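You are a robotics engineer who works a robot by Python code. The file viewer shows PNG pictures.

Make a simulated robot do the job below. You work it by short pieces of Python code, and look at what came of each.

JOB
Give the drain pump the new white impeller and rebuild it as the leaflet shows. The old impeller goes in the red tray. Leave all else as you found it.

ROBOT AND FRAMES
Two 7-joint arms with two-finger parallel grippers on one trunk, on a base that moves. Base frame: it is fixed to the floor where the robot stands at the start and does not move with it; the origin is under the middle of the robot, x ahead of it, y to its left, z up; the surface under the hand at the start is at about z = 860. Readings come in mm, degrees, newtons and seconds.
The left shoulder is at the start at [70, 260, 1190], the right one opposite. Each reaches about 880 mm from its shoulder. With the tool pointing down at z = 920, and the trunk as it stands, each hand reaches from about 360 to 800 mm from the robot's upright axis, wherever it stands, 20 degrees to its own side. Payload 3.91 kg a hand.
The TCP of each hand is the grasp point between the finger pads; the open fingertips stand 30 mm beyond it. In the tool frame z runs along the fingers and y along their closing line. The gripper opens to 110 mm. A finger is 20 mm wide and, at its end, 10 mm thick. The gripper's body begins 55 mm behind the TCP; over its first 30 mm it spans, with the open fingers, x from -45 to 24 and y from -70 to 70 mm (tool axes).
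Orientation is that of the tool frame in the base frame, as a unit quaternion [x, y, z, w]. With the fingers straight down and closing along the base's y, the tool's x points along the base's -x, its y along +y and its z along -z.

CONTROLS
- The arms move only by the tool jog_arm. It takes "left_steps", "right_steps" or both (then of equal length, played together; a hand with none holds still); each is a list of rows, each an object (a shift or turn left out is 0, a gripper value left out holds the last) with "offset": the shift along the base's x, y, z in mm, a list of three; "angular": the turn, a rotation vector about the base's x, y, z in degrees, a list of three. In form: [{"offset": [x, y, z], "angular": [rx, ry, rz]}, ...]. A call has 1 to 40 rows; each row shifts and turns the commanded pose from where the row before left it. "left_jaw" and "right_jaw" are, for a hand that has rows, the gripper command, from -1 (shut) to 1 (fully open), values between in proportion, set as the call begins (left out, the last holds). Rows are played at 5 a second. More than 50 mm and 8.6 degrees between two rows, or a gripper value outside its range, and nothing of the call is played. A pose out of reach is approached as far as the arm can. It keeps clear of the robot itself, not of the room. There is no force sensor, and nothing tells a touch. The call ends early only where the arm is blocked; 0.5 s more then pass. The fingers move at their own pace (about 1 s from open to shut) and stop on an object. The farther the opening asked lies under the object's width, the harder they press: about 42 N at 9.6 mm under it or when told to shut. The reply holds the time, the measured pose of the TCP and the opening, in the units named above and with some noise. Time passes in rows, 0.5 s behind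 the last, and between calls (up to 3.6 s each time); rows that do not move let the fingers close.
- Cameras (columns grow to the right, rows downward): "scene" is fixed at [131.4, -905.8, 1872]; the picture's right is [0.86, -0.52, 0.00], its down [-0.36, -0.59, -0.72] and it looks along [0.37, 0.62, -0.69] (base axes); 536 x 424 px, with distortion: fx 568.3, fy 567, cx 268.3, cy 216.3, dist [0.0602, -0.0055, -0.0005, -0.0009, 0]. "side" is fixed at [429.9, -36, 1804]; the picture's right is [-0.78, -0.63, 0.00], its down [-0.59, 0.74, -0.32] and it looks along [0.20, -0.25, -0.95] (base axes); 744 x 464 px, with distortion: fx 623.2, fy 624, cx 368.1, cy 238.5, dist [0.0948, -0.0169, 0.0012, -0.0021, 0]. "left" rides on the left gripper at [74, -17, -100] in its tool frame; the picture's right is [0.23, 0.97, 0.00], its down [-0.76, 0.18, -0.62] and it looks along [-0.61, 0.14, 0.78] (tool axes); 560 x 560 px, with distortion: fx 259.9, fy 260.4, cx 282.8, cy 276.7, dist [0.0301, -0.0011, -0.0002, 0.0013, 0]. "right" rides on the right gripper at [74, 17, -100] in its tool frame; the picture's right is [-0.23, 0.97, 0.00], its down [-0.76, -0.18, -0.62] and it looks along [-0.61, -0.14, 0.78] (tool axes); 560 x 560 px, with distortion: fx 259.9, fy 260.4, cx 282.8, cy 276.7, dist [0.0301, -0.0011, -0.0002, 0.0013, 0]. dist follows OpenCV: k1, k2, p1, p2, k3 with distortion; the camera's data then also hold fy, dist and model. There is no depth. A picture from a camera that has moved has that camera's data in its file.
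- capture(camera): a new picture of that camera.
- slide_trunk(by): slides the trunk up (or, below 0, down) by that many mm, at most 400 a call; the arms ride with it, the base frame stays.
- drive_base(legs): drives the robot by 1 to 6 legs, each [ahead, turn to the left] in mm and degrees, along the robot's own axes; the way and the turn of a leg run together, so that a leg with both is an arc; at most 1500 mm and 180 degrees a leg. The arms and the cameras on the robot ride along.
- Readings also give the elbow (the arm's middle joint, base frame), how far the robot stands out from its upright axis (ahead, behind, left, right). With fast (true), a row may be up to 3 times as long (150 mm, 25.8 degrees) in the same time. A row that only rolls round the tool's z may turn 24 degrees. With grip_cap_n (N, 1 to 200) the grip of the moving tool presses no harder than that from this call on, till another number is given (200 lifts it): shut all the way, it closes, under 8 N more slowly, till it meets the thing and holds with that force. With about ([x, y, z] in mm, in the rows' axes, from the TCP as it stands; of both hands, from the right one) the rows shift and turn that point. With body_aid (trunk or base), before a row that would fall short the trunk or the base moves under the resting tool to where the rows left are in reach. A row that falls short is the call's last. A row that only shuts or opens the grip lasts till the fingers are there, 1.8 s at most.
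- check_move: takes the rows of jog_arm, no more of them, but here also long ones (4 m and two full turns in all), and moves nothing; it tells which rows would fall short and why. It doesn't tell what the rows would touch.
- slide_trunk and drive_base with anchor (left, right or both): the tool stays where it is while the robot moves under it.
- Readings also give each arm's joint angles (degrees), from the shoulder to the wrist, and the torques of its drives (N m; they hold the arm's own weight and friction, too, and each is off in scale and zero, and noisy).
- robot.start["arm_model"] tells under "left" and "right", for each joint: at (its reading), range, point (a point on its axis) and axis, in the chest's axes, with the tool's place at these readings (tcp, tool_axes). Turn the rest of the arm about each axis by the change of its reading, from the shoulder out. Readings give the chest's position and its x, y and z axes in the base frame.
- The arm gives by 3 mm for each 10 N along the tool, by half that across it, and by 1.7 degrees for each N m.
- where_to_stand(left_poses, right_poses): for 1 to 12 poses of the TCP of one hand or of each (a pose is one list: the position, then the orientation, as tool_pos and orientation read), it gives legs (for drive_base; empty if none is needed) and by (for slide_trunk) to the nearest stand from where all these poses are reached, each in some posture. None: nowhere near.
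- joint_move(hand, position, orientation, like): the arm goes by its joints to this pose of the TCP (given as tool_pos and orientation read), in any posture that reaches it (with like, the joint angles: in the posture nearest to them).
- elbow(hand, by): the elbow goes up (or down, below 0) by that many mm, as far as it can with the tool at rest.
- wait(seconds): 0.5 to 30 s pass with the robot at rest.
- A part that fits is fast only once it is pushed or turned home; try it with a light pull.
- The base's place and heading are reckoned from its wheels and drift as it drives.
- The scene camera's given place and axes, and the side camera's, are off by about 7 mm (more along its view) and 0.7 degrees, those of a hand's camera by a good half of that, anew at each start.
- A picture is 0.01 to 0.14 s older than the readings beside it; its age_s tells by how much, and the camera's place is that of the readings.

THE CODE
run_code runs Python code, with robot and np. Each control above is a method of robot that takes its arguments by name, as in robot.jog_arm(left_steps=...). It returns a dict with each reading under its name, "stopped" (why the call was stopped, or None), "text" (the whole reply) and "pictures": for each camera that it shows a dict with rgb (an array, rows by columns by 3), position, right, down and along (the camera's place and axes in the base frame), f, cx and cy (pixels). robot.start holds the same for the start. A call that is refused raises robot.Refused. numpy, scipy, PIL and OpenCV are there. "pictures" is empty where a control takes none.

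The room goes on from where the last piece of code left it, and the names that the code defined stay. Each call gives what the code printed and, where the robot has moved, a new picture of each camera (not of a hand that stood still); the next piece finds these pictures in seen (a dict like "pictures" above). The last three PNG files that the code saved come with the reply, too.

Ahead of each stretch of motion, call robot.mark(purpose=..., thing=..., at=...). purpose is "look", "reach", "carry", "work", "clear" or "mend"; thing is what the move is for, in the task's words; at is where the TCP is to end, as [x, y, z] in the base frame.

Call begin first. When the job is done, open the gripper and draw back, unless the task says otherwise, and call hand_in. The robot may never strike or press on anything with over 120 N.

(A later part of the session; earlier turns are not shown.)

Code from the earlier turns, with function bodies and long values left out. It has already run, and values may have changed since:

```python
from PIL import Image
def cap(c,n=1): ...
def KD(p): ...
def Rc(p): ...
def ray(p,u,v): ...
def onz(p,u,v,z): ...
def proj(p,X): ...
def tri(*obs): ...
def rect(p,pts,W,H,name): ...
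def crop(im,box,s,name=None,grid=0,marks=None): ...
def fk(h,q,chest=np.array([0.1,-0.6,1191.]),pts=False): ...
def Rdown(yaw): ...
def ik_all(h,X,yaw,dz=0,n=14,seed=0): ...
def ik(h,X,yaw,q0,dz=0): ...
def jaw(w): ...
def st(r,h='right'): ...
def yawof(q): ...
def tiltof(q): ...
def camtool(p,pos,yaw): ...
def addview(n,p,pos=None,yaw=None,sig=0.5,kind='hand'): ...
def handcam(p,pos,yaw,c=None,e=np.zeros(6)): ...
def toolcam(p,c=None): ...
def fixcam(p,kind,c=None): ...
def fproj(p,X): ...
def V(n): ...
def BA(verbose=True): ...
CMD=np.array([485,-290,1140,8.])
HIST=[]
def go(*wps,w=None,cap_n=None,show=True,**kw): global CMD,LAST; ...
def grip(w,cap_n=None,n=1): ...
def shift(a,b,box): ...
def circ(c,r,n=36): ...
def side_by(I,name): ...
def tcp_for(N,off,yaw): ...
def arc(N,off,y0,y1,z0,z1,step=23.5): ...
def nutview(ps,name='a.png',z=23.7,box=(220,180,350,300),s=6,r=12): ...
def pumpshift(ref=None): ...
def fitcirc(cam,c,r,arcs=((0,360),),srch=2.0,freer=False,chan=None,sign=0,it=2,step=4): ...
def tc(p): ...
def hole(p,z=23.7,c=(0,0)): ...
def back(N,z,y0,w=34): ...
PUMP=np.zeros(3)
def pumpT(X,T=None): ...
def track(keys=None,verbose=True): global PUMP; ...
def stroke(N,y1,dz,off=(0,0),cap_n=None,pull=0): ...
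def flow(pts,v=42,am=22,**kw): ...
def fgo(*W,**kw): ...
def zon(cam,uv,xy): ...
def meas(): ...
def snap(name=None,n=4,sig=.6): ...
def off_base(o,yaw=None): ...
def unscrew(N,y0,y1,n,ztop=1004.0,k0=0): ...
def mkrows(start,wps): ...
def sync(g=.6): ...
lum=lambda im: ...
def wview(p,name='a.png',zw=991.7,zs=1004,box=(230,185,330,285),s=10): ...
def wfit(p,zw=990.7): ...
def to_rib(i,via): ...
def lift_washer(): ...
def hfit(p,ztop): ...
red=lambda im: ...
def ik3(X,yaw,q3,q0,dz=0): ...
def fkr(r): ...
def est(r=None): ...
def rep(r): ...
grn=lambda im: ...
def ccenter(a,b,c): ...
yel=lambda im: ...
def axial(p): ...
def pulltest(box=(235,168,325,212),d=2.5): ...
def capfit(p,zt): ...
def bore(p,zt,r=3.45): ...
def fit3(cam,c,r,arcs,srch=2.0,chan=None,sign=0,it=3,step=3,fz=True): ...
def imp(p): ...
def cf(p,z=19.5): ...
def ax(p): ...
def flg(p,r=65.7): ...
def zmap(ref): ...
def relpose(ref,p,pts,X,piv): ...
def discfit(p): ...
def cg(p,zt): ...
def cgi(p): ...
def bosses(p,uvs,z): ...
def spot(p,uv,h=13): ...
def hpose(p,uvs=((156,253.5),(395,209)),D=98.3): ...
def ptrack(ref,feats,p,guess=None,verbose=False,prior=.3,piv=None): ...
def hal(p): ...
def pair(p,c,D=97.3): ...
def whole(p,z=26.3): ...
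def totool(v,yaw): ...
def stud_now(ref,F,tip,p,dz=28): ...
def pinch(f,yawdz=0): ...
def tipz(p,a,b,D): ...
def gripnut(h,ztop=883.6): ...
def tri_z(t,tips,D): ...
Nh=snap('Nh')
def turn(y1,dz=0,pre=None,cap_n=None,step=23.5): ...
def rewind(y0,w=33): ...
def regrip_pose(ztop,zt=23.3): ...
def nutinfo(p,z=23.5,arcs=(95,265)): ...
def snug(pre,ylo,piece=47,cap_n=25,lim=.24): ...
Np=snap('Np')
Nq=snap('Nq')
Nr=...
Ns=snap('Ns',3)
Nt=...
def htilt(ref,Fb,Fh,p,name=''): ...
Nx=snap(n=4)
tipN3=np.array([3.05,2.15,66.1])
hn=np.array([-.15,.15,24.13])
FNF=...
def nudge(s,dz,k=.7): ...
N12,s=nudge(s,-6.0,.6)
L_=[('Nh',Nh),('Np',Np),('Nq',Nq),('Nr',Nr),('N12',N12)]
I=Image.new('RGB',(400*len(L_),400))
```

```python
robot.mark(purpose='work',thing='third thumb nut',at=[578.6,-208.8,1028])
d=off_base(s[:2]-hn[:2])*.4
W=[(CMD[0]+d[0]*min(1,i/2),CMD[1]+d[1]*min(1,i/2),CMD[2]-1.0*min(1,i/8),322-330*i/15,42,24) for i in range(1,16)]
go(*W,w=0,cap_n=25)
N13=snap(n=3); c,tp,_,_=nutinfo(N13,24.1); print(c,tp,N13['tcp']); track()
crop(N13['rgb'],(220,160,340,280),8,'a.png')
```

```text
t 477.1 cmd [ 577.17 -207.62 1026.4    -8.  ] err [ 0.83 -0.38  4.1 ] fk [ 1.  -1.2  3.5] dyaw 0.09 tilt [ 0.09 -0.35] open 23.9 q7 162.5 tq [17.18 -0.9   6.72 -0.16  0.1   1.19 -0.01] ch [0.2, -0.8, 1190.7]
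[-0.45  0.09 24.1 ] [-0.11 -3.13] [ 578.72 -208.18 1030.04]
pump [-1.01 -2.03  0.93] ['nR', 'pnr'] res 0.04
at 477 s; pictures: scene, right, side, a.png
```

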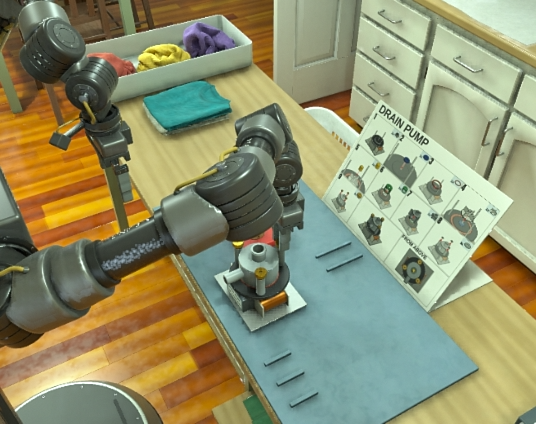

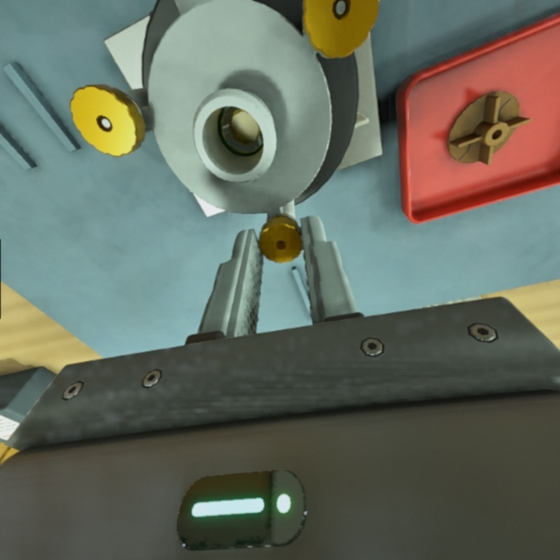

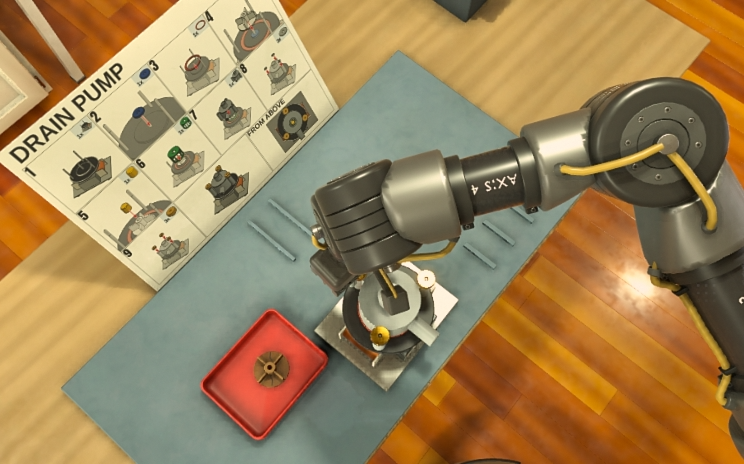

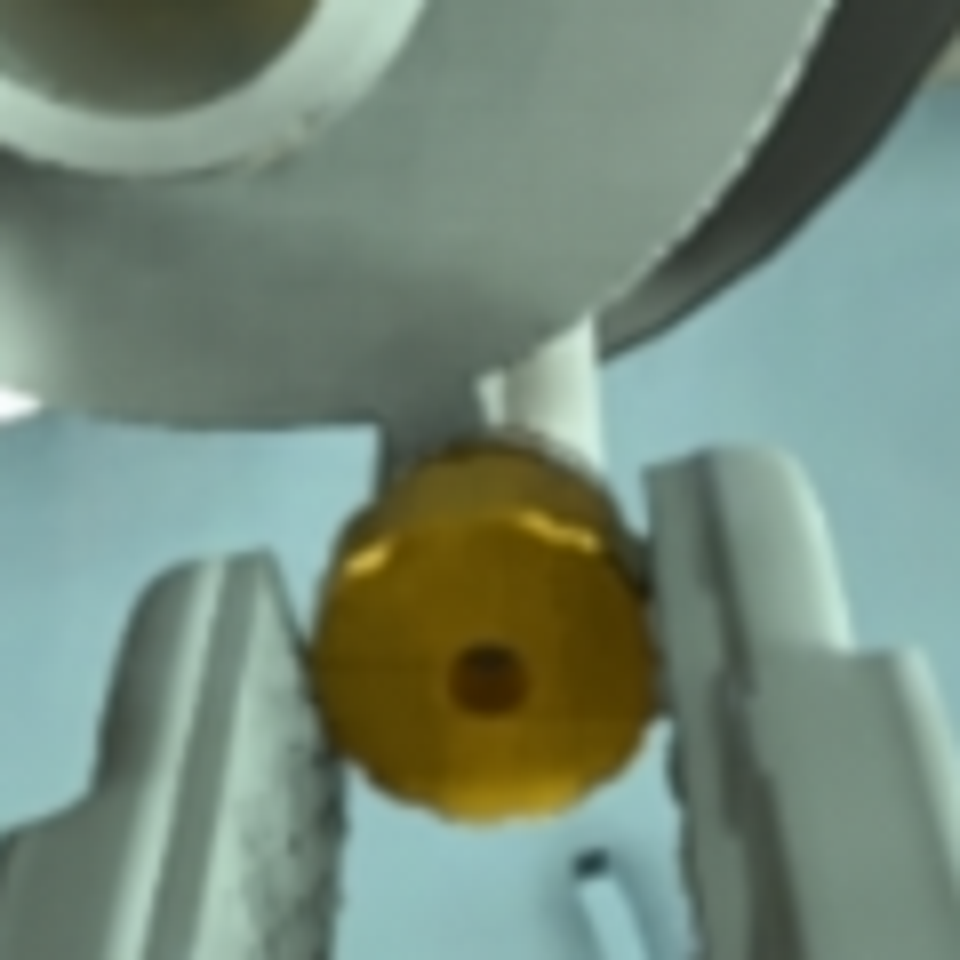

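```python
L_=[('Nh',Nh),('Ni',Ni),('Nr',Nr),('Ns',Ns),('Nt',Nt),('N12',N12),('N13',N13)]
I=Image.new('RGB',(280*len(L_),280+420))
for i,(n,p) in enumerate(L_):
    try: c,tp,_,_=nutinfo(p,24)
    except Exception as e: c=tp=None
    print(n,p['tcp'].round(1),round(p['yaw']),c,tp)
    I.paste(crop(p['rgb'],(271,233,291,253),14),(280*i,0))
    I.paste(crop(p['rgb'],(253,190,309,274),5),(280*i,280))
I.save('a.png')
Cx=cap('scene',4); crop(Cx['rgb'],(215,215,315,300),10,'b.png')
```

```text
Nh [ 501.8 -257.1 1032.3] 333 [ 0.45  0.31 24.  ] [-0.46 -3.06]
Ni [ 502.2 -256.3 1030.8] 0 [ 0.22  0.24 24.  ] [-0.34 -1.68]
Nr [ 502.8 -158.3 1032.3] 341 [ 1.12  0.38 24.  ] [ 0.14 -2.41]
Ns [ 503.1 -159.1 1032. ] 174 [ 0.6   0.26 24.  ] [ 0.48 -0.92]
Nt [ 502.7 -158.6 1030.9] 7 [ 0.59  0.31 24.  ] [ 0.2  -2.02]
N12 [ 578.8 -209.  1029.8] 322 [-0.11  0.24 24.  ] [-0.1  -3.02]
N13 [ 578.7 -208.2 1030. ] -8 [-0.39  0.1  24.  ] [-0.11 -3.13]
at 477 s; pictures: a.png, b.png
```

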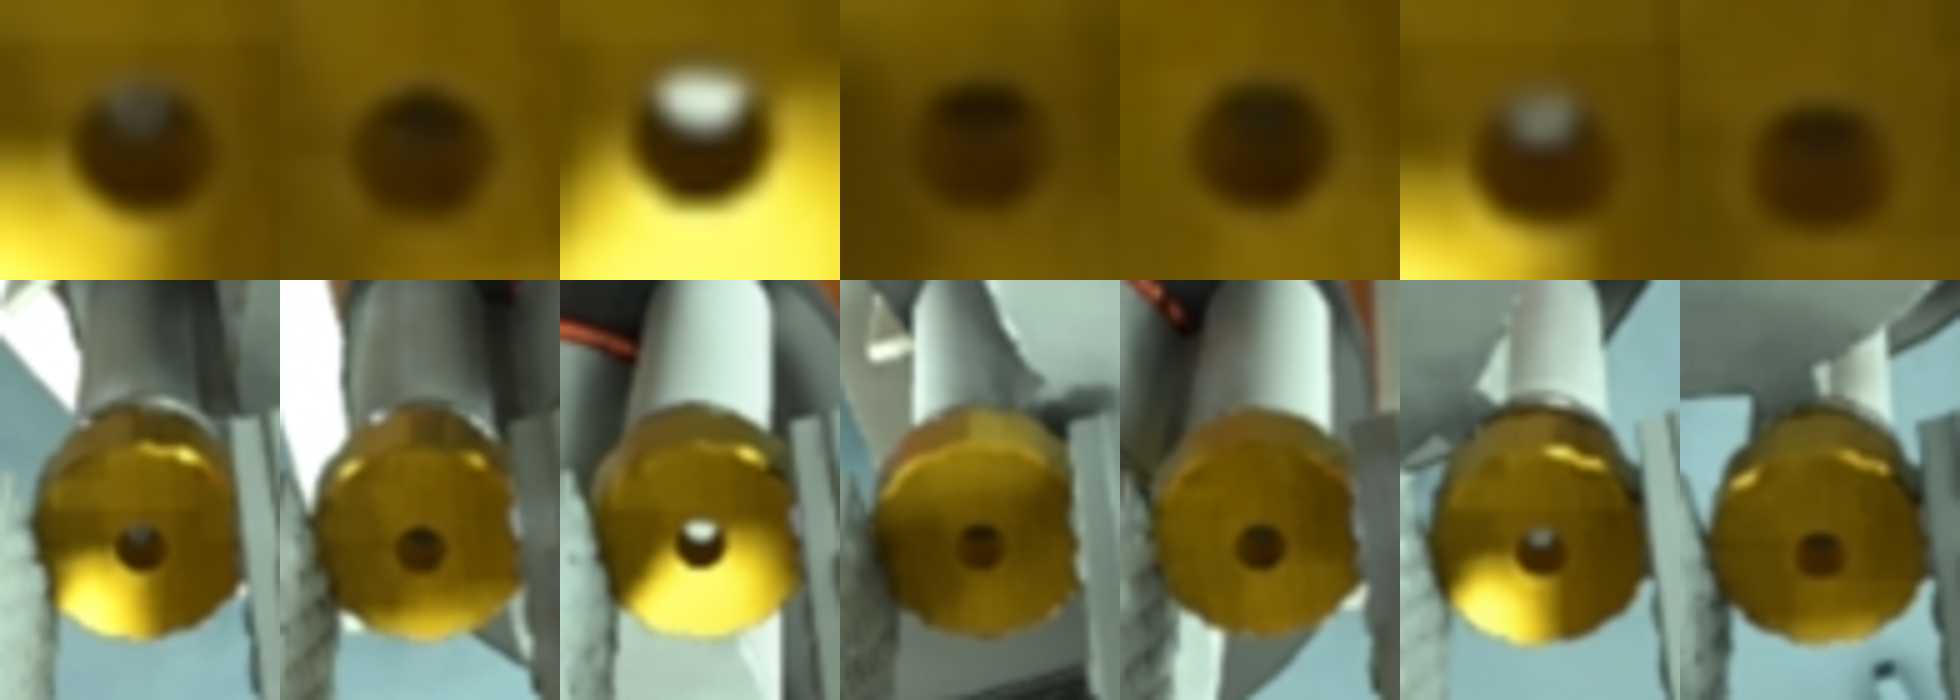

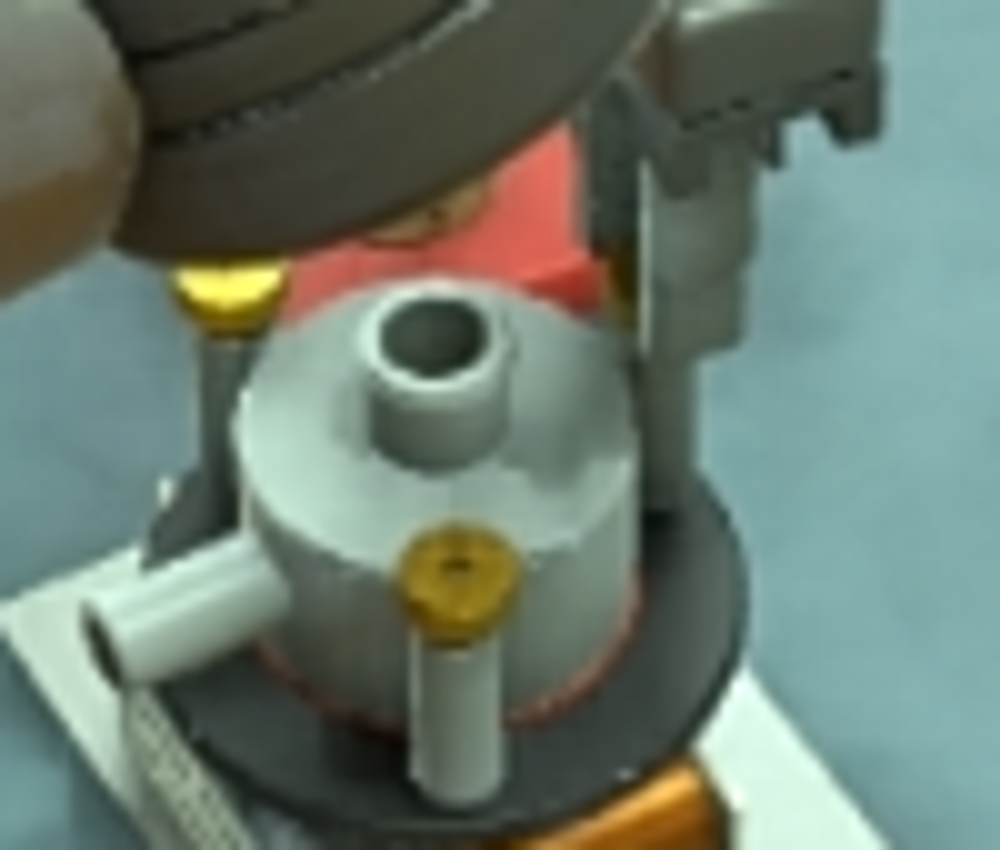

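```python
def rewind2(y0,xyz,w=33):
    p=CMD[:3].copy(); ya=CMD[3]; n=int(np.ceil(abs(y0-ya)/23.5-1e-9)); q=np.array(xyz,float)
    return go((*p,ya),*[(*(p+(q-p)*min(1,i/3)),ya+(y0-ya)*i/n,42,24) for i in range(1,n+1)],w=w,cap_n=200)
rewind2(322,(578.6,-207.8,1027))
pre,N14=regrip_pose(1006.5); print(pre)
c,tp,_,_=nutinfo(N14,N14['tcp'][2]-1006.5); print(c,tp)
s=stud_now(Nx,FNF,tipN3,N14,37)
I=Image.new('RGB',(1200,600)); I.paste(crop(N12['rgb'],(250,205,310,265),10),(0,0)); I.paste(crop(N14['rgb'],(250,205,310,265),10),(600,0)); I.save('a.png')
```

```text
t 481.2 cmd [ 578.57 -207.82 1027.    322.  ] err [-1.37 -1.48  2.5 ] fk [-0.5 -1.8  1.7] dyaw 0.19 tilt [-0.07  0.15] open 32.9 q7 -162.0 tq [18.92 -0.35  4.65 -3.71  0.   -0.06 -0.01] ch [0.2, -0.9, 1188.7]
  nut at [-0.2   1.17 22.71] (2.71, 0.06, 90) tcp [ 577.8 -209.6 1029.2]
(np.float64(579.1584303579168), np.float64(-207.41710695352108), np.float64(1027.0000000000007))
[-0.2   1.18 22.71] [-0.29 -2.29]
stud in tool [ 0.67  0.91 26.03] (array([ -1.11,   2.44, -40.07,  -0.02,  -0.2 ,  -0.47]), 13, np.float64(0.15))
at 481 s; pictures: scene, right, side, a.png
```

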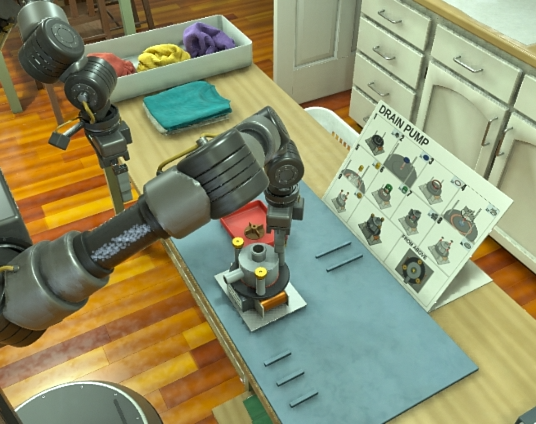

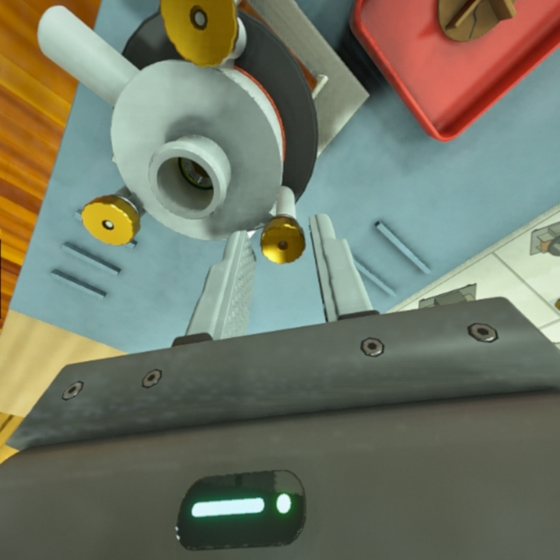

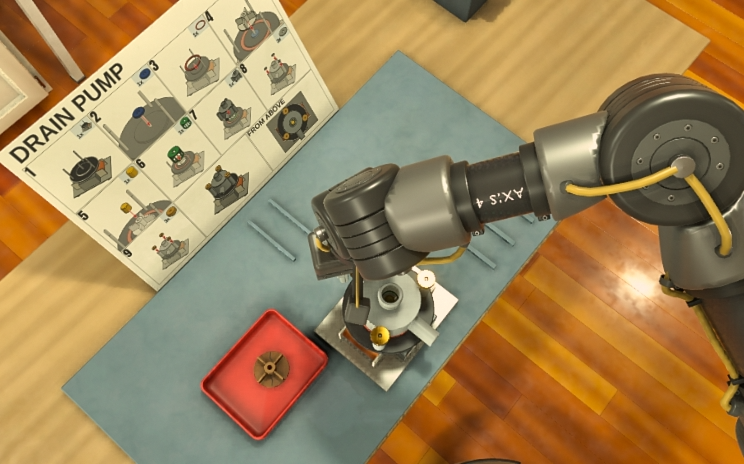

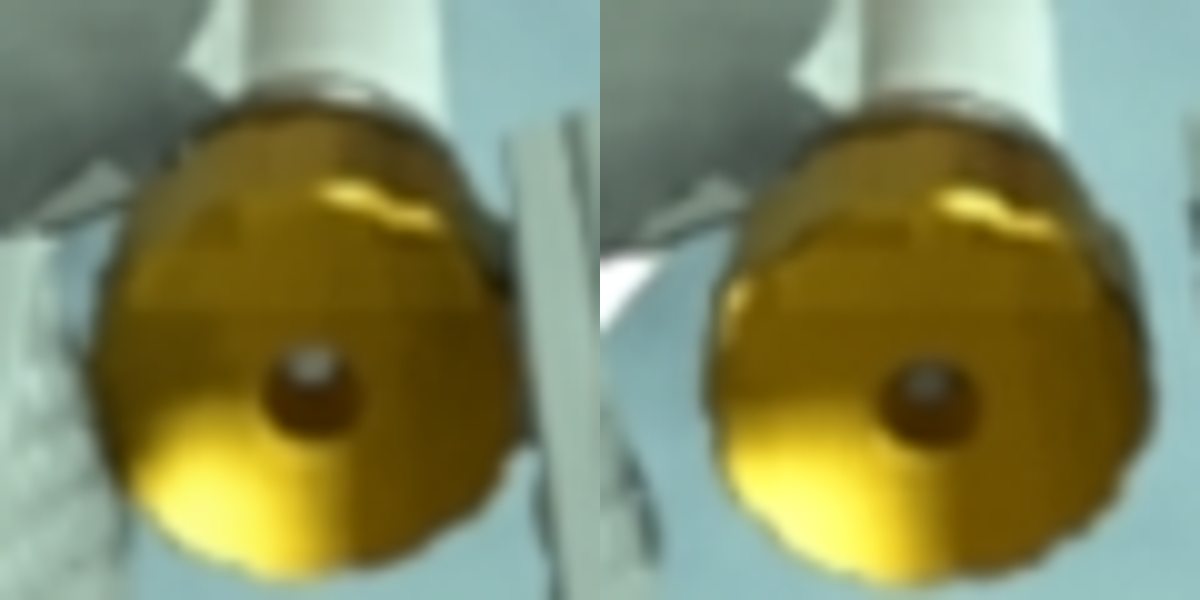

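```python
IMF=[N14]
for k in (2,3):
    r=turn(-8,-.7,pre=pre,cap_n=25); track()
    assert abs(r['right_joint torques'][6])<.2
    rewind(322)
    pre,a=regrip_pose(1007.0-.7*k); c,tp,_,_=nutinfo(a,a['tcp'][2]-1007+.7*k); print(k,'strokes: tip',tp,'pre',np.round(pre,1)); IMF.append(a)
I=Image.new('RGB',(1800,600)); [I.paste(crop(a['rgb'],(250,205,310,265),10),(600*i,0)) for i,a in enumerate(IMF)]; I.save('a.png')
```

```text
t 485.8 cmd [ 579.17 -207.42 1026.3    -8.  ] err [-1.57 -1.58  2.5 ] fk [-1.7 -0.1  2.6] dyaw -0.02 tilt [-0.14 -0.33] open 22.3 q7 162.0 tq [19.14 -0.6   6.31 -2.66 -0.21  0.2   0.11] ch [-0.4, 0.1, 1190.6]
pump [-0.97 -2.05  0.89] ['nR', 'pnr'] res 0.07
  nut at [-0.18  0.45 22.32] (2.61, 0.09, 90) tcp [ 578.  -207.8 1027.9]
2 strokes: tip [-0.31 -1.93] pre [ 579.2 -207.4 1026.9]
t 494.4 cmd [ 579.17 -207.42 1026.2    -8.  ] err [-0.47 -0.68  1.2 ] fk [ 0.1 -1.3  1.5] dyaw -0.02 tilt [-0.15 -0.45] open 22.2 q7 162.0 tq [17.13 -1.06  6.71 -1.39 -0.03  0.93  0.03] ch [-0.1, -0.8, 1190.6]
pump [-0.94 -2.04  0.91] ['nR', 'pnr'] res 0.06
  nut at [-0.73 -0.15 23.32] (2.57, 0.08, 90) tcp [ 578.5 -207.4 1028.2]
3 strokes: tip [-0.22 -1.55] pre [ 579.5 -208.  1026.2]
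at 499 s; pictures: scene, side, a.png
```

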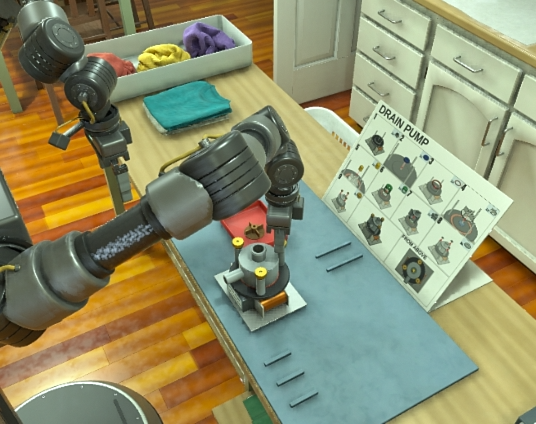

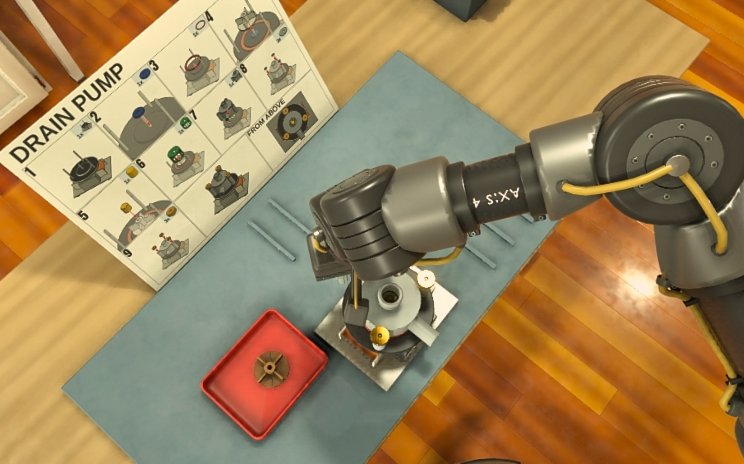

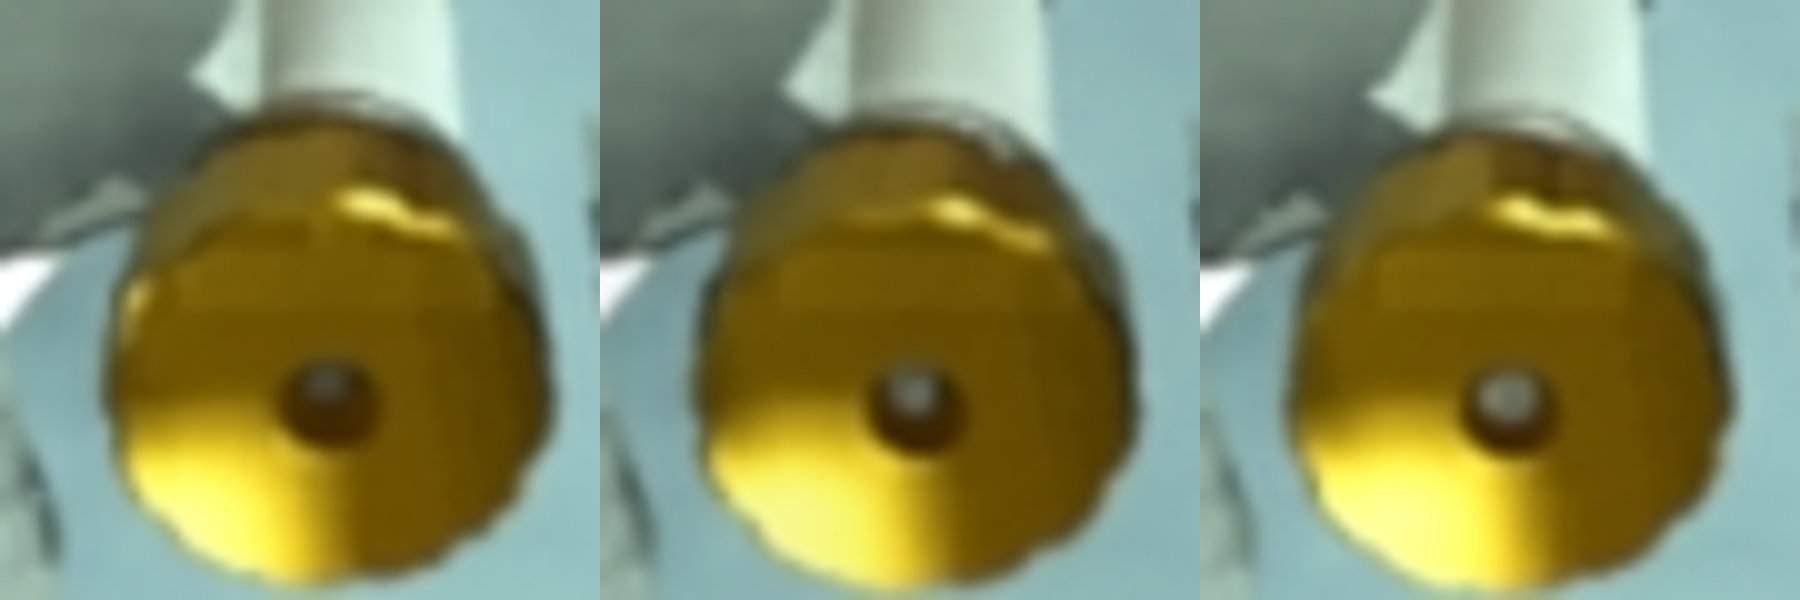

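```python
r=turn(157,-.35,pre=pre,cap_n=25); 
if abs(r['right_joint torques'][6])<.24:
    r=turn(-8,-.35,cap_n=25)
track()
N15=snap(n=4); c,tp,_,_=nutinfo(N15,23.5); print(c,tp,N15['tcp'])
crop(N15['rgb'],(250,205,310,265),10,'a.png')
```

```text
t 501.7 cmd [ 579.47 -208.02 1025.9   157.  ] err [-0.77 -1.28  2.  ] fk [-1.1 -0.3  2.6] dyaw 0.27 tilt [0.25 0.07] open 23.6 q7 -1.7 tq [17.74 -0.52  6.18 -1.89 -0.21  0.62  0.09] ch [-0.4, 0.1, 1188.8]
t 503.8 cmd [ 579.47 -208.02 1025.6    -8.  ] err [-0.37 -0.98  2.  ] fk [ 0.  -0.7  0.6] dyaw -0.14 tilt [ 0.09 -0.35] open 22.6 q7 162.1 tq [17.43 -0.78  6.14 -1.85 -0.06  0.35  0.1 ] ch [0.0, -0.7, 1188.5]
pump [-0.89 -2.1   0.88] ['nR', 'pnr'] res 0.06
[ 1.23  0.23 23.5 ] [-0.06 -1.11] [ 579.7  -208.33 1027.36]
at 504 s; pictures: scene, right, side, a.png
```

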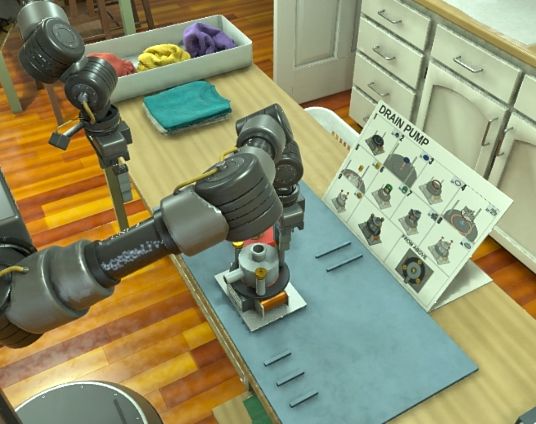

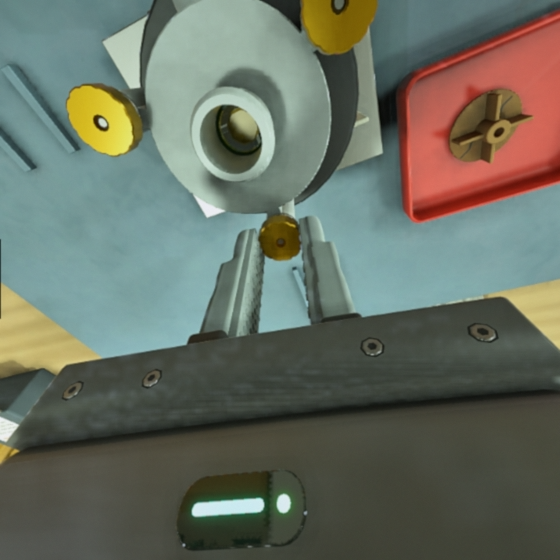

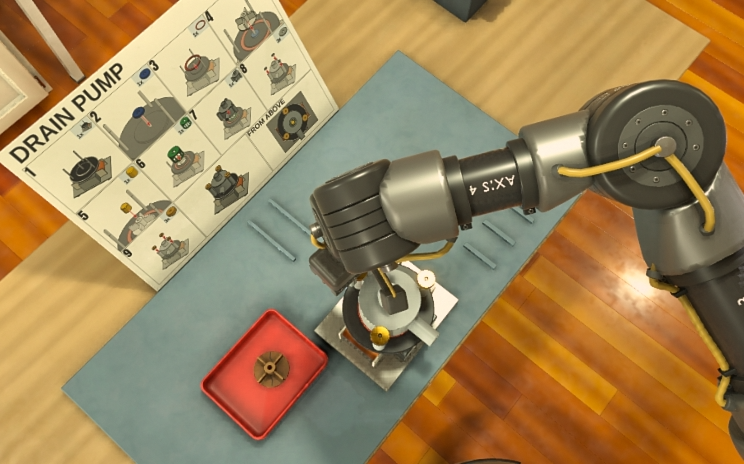

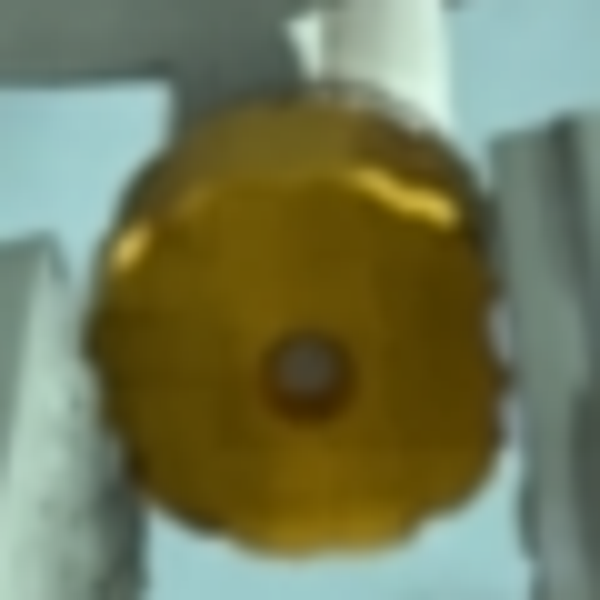

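```python
rewind(250)
pre,a=regrip_pose(1004.4); c,tp,_,_=nutinfo(a,a['tcp'][2]-1004.4); print('tip',tp)
r=turn(133,-.25,pre=pre,cap_n=25)
b=snap(n=3); print(nutinfo(b)[:2]); track()
if abs(r['right_joint torques'][6])<.24:
    IM=snug(None,39,piece=47)
```

```text
nut at [ 1.49 -0.64 22.42] (2.46, 0.15, 90) tcp [ 580.  -209.5 1026.8]
tip [-0.08 -1.12]
t 509.1 cmd [ 579.27 -206.92 1025.9   133.  ] err [-0.27 -0.78  1.8 ] fk [-0.3 -1.8  0.6] dyaw 0.12 tilt [-0.05 -0.11] open 23.5 q7 22.2 tq [18.78 -0.86  6.99 -2.83  0.64  0.13  0.16] ch [0.0, -1.2, 1188.6]
(array([ 0.98,  0.3 , 23.5 ]), array([ 0.08, -0.77]))
pump [-1.03 -1.97  0.96] ['nR', 'pnl', 'pnr'] res 0.11
t 509.9 cmd [ 579.27 -206.92 1025.9    86.  ] err [-0.37 -0.68  1.7 ] fk [-0.9 -2.1  0.1] dyaw 0.19 tilt [ 0.16 -0.17] open 23.5 q7 69.2 tq [19.57 -1.13  7.34 -2.52  0.58 -0.01  0.16] ch [0.1, -1.2, 1188.9]
pump [-1.04 -1.94  0.98] ['nR', 'pnl', 'pnr'] res 0.12
   nut [ 1.03  0.28 23.5 ] tip [-0.08 -0.79] knurl 0.19 -164
t 510.8 cmd [ 579.27 -206.92 1025.9    39.  ] err [-0.07  0.32  2.4 ] fk [ 0.3 -0.6  0.6] dyaw 0.04 tilt [ 0.15 -0.43] open 24.0 q7 116.1 tq [17.79 -0.55  6.14 -1.41 -0.1   0.5   0.05] ch [0.5, -0.6, 1188.6]
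pump [-1.04 -1.97  0.97] ['nR', 'pnl', 'pnr'] res 0.11
   nut [ 2.27  0.18 23.5 ] tip [ 0.19 -0.92] knurl 0.15 22
at 511 s; pictures: scene, right, side
```

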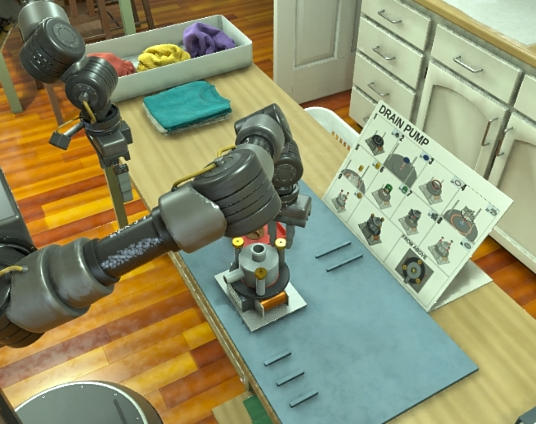

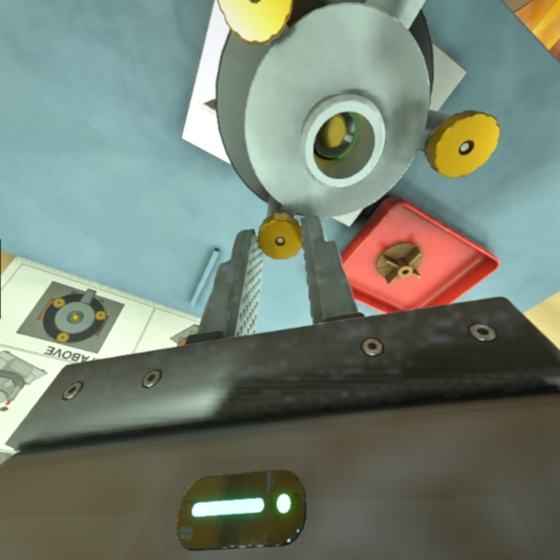

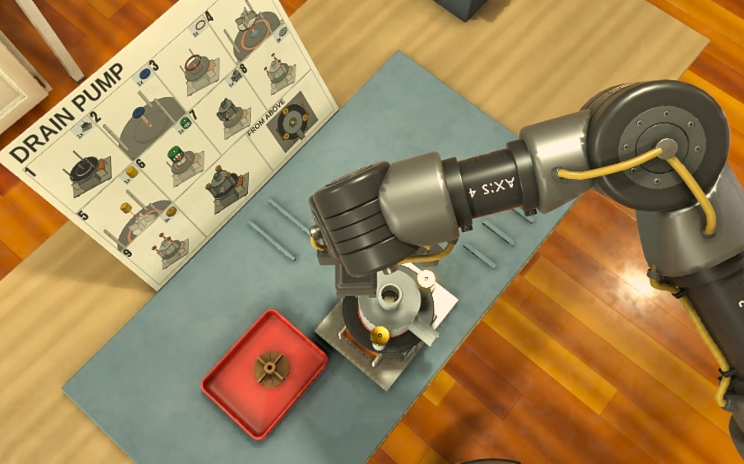

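```python
L_=[a,b]+IM
I=Image.new('RGB',(480*4,480)); [I.paste(crop(p['rgb'],(250,205,310,265),8),(480*i,0)) for i,p in enumerate(L_)]; I.save('a.png')
for p in L_:
    c,tp,an,R=nutinfo(p,arcs=(110,250)); R2=R-np.polyval(np.polyfit(an,R,2),an); v=(R2*np.exp(-12j*an)).mean()*2
    print(round(p['yaw']),c,tp,round(abs(v),2),round(np.degrees(np.angle(v))))
Cx=cap('scene',4); crop(Cx['rgb'],(215,215,315,300),10,'b.png')
for k in range(5):
    r=robot.capture(camera='side'); print(r.get('right_joint torques'))
for i,(c,r) in enumerate(HIST[:45]): print(i,c.round(1), r['right_opening'], r['right_joint torques'][6])
```

```text
250 [ 0.91 -0.81 23.5 ] [-0.07 -1.1 ] 0.1 -127
133 [ 0.98  0.3  23.5 ] [ 0.08 -0.77] 0.21 -109
86 [ 1.03  0.28 23.5 ] [-0.08 -0.79] 0.2 -147
39 [ 2.27  0.18 23.5 ] [ 0.19 -0.92] 0.14 34
None
None
None
None
None
0 [ 499.9 -255.5 1050.     2. ] 40.2 0.03
1 [ 499.3 -253.6 1028.     2. ] 40.2 -0.02
2 [ 499.3 -254.3 1028.     2. ] 30.1 0.06
3 [ 499.3 -254.3 1028.     2. ] 23.8 0.05
4 [ 499.3 -254.3 1028.4   96. ] 23.7 -0.02
5 [ 498.3 -254.1 1030.4  331. ] 23.7 0.07
6 [ 499.3 -255.  1029.   331. ] 33.7 0.03
7 [ 499.3 -255.  1029.     0. ] 33.7 -0.03
8 [ 499.3 -255.  1029.     0. ] 23.2 0.12
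9 [ 499.3 -255.  1031.5  333. ] 23.4 0.02
10 [ 499.3 -255.  1029.8    0. ] 33.9 0.01
11 [ 499.3 -255.  1032.5  333. ] 22.2 0.02
12 [ 499.3 -255.  1029.     0. ] 34.6 0.06
13 [ 499.3 -255.  1031.7  333. ] 23.7 0.0
14 [ 500.1 -257.5 1030.     0. ] 33.5 0.03
15 [ 500.1 -257.5 1032.6  333. ] 22.0 0.02
16 [ 500.1 -257.5 1035.5  333. ] 22.0 0.04
17 [ 500.1 -257.5 1062.   333. ] 22.0 -0.01
18 [ 540. -375.  935.  180.] 22.0 0.01
19 [ 540. -375.  906.  180.] 22.0 0.04
20 [ 540. -375.  906.  180.] 38.1 0.02
21 [ 501.9 -159.3 1045.     9. ] 38.1 0.0
22 [ 503.  -159.9 1027.5    7. ] 38.1 0.0
23 [ 503.  -159.6 1028.1  341. ] 22.0 -0.02
24 [ 503.  -159.6 1028.     7. ] 33.3 0.05
25 [ 503.2 -159.3 1028.6  341. ] 23.6 0.04
26 [ 503.2 -159.3 1028.6    7. ] 32.6 0.0
27 [ 503.9 -159.1 1029.2  341. ] 22.1 -0.05
28 [ 503.9 -159.1 1029.2    7. ] 33.3 0.03
29 [ 503.8 -158.7 1029.8  341. ] 23.5 0.06
30 [ 503.8 -158.7 1029.9    7. ] 32.8 0.03
31 [ 503.8 -158.8 1033.   341. ] 22.2 0.06
32 [ 503.8 -158.8 1035.5  341. ] 22.2 0.07
33 [ 503.8 -158.8 1058.   341. ] 22.2 0.03
34 [ 540. -425.  922.  180.] 22.2 -0.04
35 [ 540.  -425.   905.8  180. ] 22.2 0.0
36 [ 540.  -425.   905.8  180. ] 38.1 -0.04
37 [ 578.6 -210.5 1045.    -8. ] 38.1 0.12
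38 [ 579.  -209.7 1027.3  -12. ] 38.1 0.06
39 [ 579.  -209.8 1027.9  322. ] 23.3 0.0
40 [ 579.  -209.8 1028.   -12. ] 33.2 0.05
41 [ 579.  -209.5 1028.6  322. ] 22.1 0.1
42 [ 579.  -209.5 1028.6  -12. ] 33.2 0.06
43 [ 579.2 -209.6 1029.2  322. ] 23.9 0.03
44 [ 579.2 -209.6 1029.3  -12. ] 32.6 0.0
at 511 s; pictures: a.png, b.png
```

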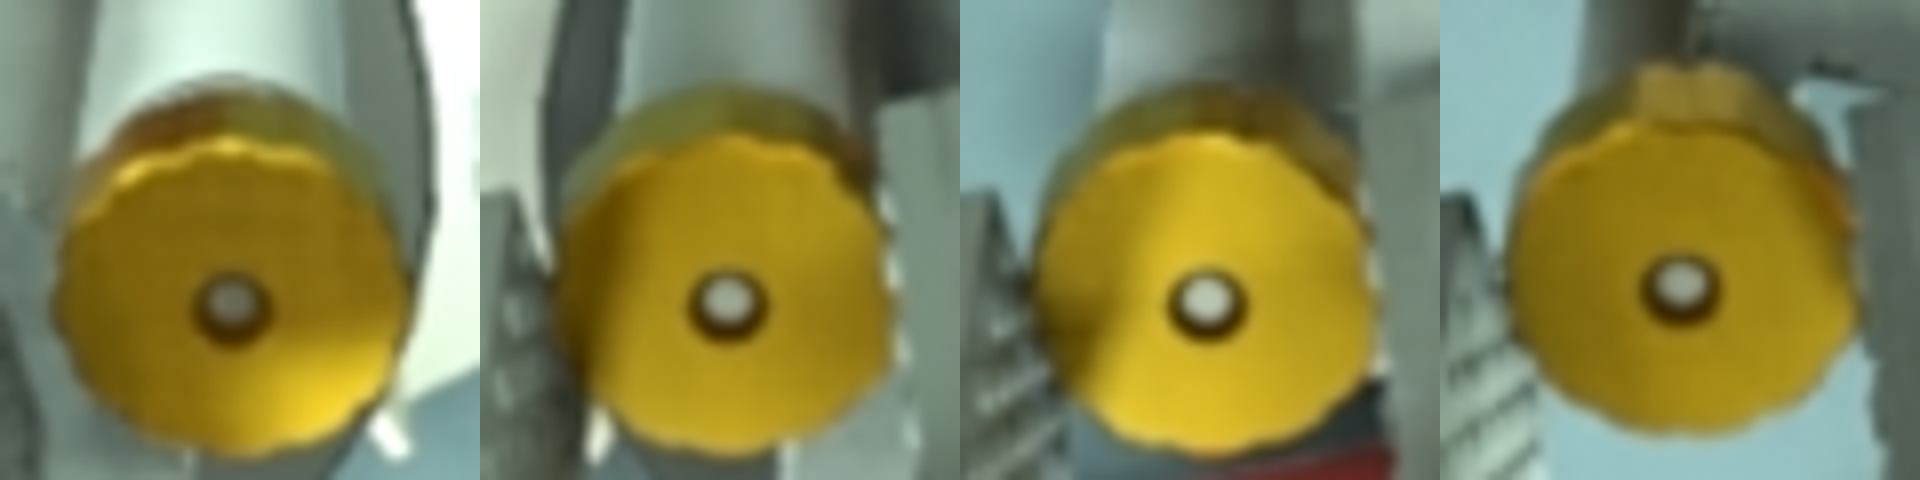

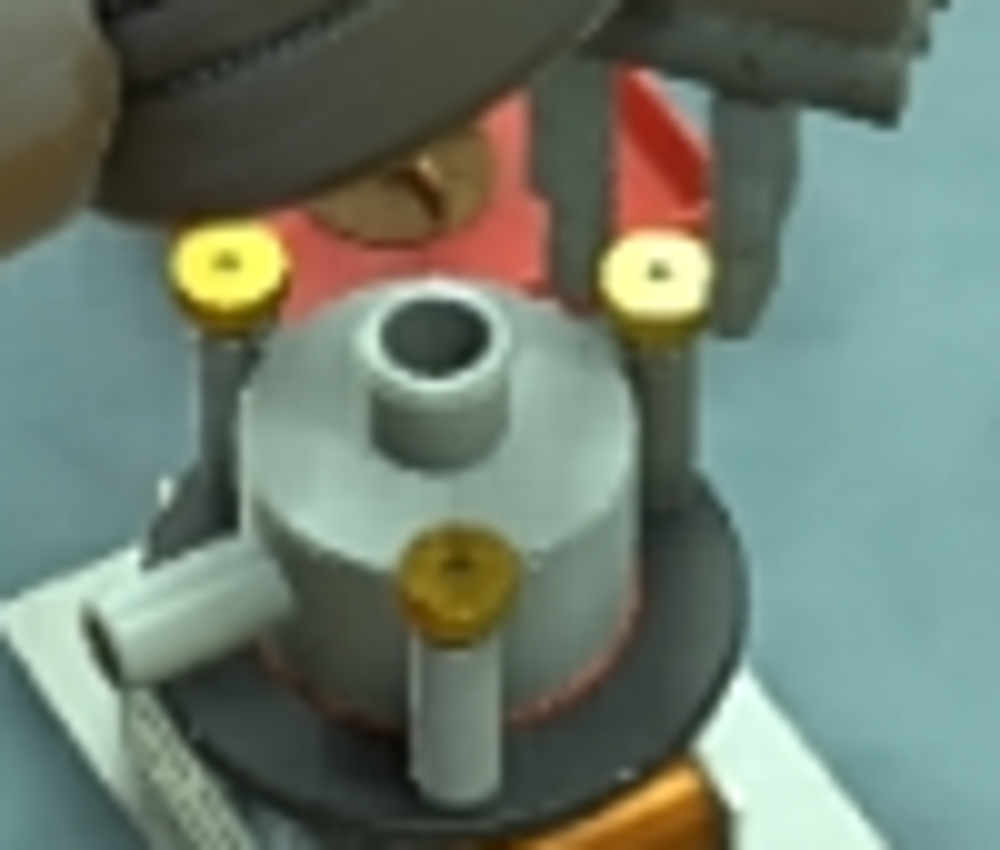

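```python
def snug2(ylo,piece=23.5,cap_n=200,lim=.36,ecc=0.,pre=None):
    IM=[]
    while CMD[3]>ylo+1:
        y=max(ylo,CMD[3]-piece); p0=CMD[:3].copy() if pre is None else np.array(pre,float)
        N=p0[:2]+off_base((ecc,0)); n=int(np.ceil((CMD[3]-y)/12-1e-9)); ys=np.linspace(CMD[3],y,n+1)[1:]
        W=([] if pre is None else [(*pre,CMD[3]),(*pre,CMD[3])])+[(*(N-off_base((ecc,0),a)),p0[2],a,42,24) for a in ys]
        rows,_=mkrows(CMD,W)
        if any(abs(q['angular'][2])>8.55 and np.linalg.norm(q['offset'])>.3 for q in rows):
            n=int(np.ceil((CMD[3]-y)/8.3-1e-9)); ys=np.linspace(CMD[3],y,n+1)[1:]
            W=([] if pre is None else [(*pre,CMD[3]),(*pre,CMD[3])])+[(*(N-off_base((ecc,0),a)),p0[2],a,42,24) for a in ys]
        r=go(*W,w=0,cap_n=cap_n); pre=None; b=snap(n=3); IM.append(b); q0=PUMP.copy(); track()
        c,tp,an,R=nutinfo(b,arcs=(110,250)); R2=R-np.polyval(np.polyfit(an,R,2),an); v=(R2*np.exp(-12j*an)).mean()*2
        print('   nut',c,'tip',tp,'knurl',round(abs(v),2),round(np.degrees(np.angle(v))))
        if abs(r['right_joint torques'][6])>lim or abs(PUMP[2]-q0[2])>.8: break
    return IM
IM=snug2(-8,ecc=1.5,pre=CMD[:3].copy())
I=Image.new('RGB',(480*len(IM),480)); [I.paste(crop(p['rgb'],(250,205,310,265),8),(480*i,0)) for i,p in enumerate(IM)]; I.save('a.png')
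```

```text
t 512.3 cmd [ 579.57 -207.42 1025.9    15.5 ] err [-0.07 -1.48  1.6 ] fk [-0.7 -1.3  0.6] dyaw 0.48 tilt [-0.31 -0.27] open 22.1 q7 139.1 tq [19.19 -1.12  6.91 -4.22  0.41 -0.01  0.12] ch [-0.2, -1.1, 1188.3]
pump not tracked ['pnr']
   nut [ 0.72  0.42 23.5 ] tip [-0.12 -0.31] knurl 0.26 -92
t 513.3 cmd [ 579.57 -208.02 1025.9    -8.  ] err [ 0.13 -0.88  1.6 ] fk [-0.5  0.   2.6] dyaw 0.55 tilt [-0.47 -0.2 ] open 22.1 q7 161.2 tq [20.3   0.18  6.47 -4.66 -0.2  -0.38  0.18] ch [0.1, -0.1, 1191.7]
pump [-0.97 -2.02  0.9 ] ['nR', 'pnr'] res 0.04
   nut [ 1.05  0.45 23.5 ] tip [-0.18  0.09] knurl 0.25 -88
at 513 s; pictures: scene, right, side, a.png
```

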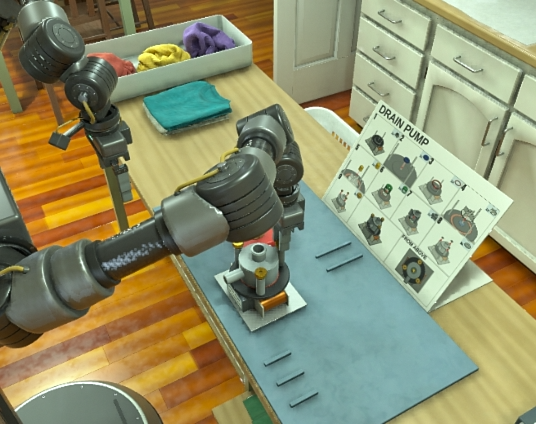

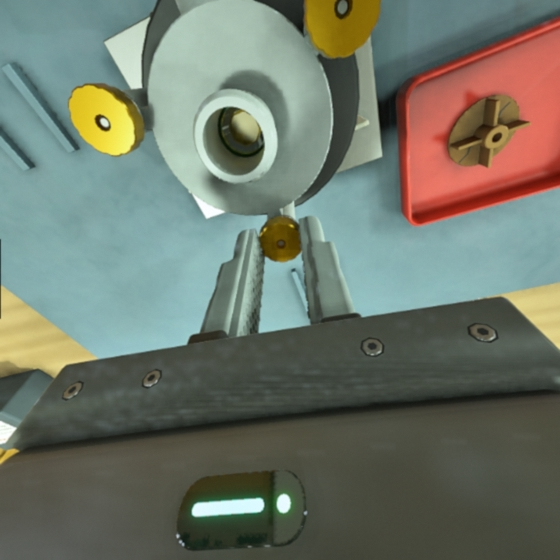

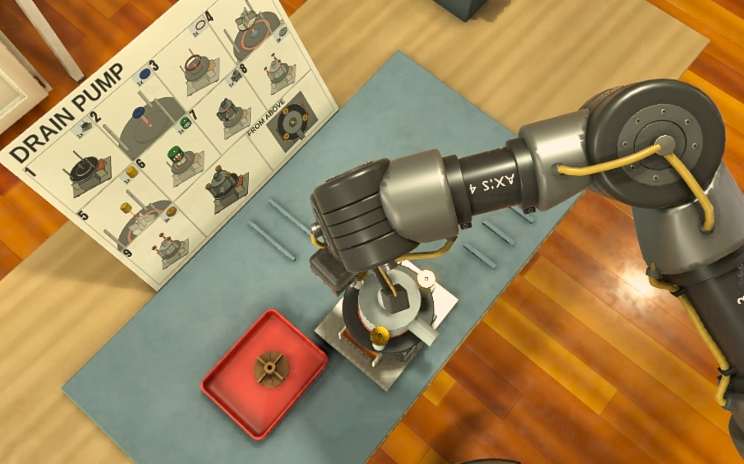

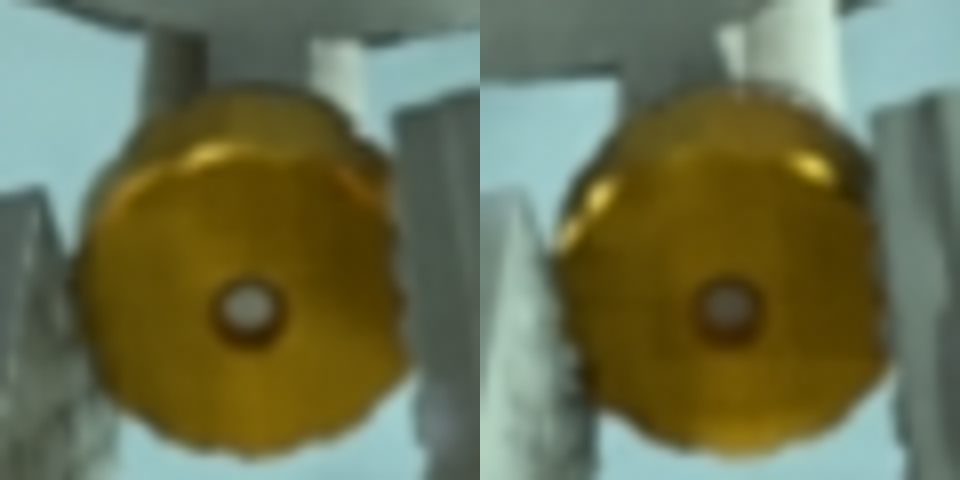

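```python
robot.mark(purpose='clear',thing='third thumb nut',at=[579,-208,1056])
grip(36,cap_n=200)
Fo=snap(n=4)
robot.mark(purpose='reach',thing='second thumb nut',at=[503,-159,1027])
W=flow([(579.5,-208,1042,25),(579,-207.6,1057,65),(545,-180,1061,130),(503.6,-158.3,1057,195),(503.3,-158.0,1043,245),(503.3,-158.0,1025.3,280)])
print(np.round(W,1)[:,:4])
fgo(*W)
pre,a=regrip_pose(1004.4); c,tp,_,_=nutinfo(a,a['tcp'][2]-1004.4); print('tip',tp,pre); La=a
I=Image.new('RGB',(960,480)); [I.paste(crop(p['rgb'],(250,205,310,265),8),(480*i,0)) for i,p in enumerate((Fo,a))]; I.save('a.png')
```

```text
t 513.9 cmd [ 579.57 -208.02 1025.9    -8.  ] err [-1.17 -2.38  2.3 ] fk [-0.3 -0.4  4.3] dyaw -0.02 tilt [-0.34  0.02] open 36.1 q7 161.6 tq [19.01 -0.65  5.7  -3.11 -0.18  0.03  0.01] ch [-0.1, -0.0, 1191.8]
[[ 579.6 -208.  1031.3    2.3]
 [ 579.5 -208.  1041.1   22.9]
 [ 579.4 -207.9 1050.4   43.4]
 [ 579.  -207.6 1056.9   64. ]
 [ 573.8 -203.  1058.9   84.6]
 [ 561.4 -192.5 1060.4  105.1]
 [ 547.6 -181.7 1061.   125.7]
 [ 533.3 -173.2 1060.7  146.3]
 [ 516.3 -164.5 1059.5  166.9]
 [ 504.8 -158.9 1057.8  187.4]
 [ 503.5 -158.2 1054.8  208. ]
 [ 503.3 -158.  1048.9  228.6]
 [ 503.3 -158.  1041.4  249.1]
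 [ 503.3 -158.  1031.3  269.7]
 [ 503.3 -158.  1025.3  280. ]]
t 517.4 cmd [ 503.27 -158.02 1025.3   280.  ] err [-1.87 -0.08  1.6 ] fk [-2.7 -0.3  2. ] dyaw 0.30 tilt [-0.18  0.15] open 36.1 q7 -101.8 tq [17.   -0.06  4.66 -3.22  0.02  0.01  0.03] ch [-1.3, -0.3, 1189.7]
  nut at [ 0.32  1.14 23.3 ] (2.7, 0.09, 90) tcp [ 501.6 -158.7 1027.7]
tip [-0.17 -1.2 ] (np.float64(503.89571631748476), np.float64(-157.75687883198302), np.float64(1025.3000000000009))
at 517 s; pictures: scene, right, side, a.png
```

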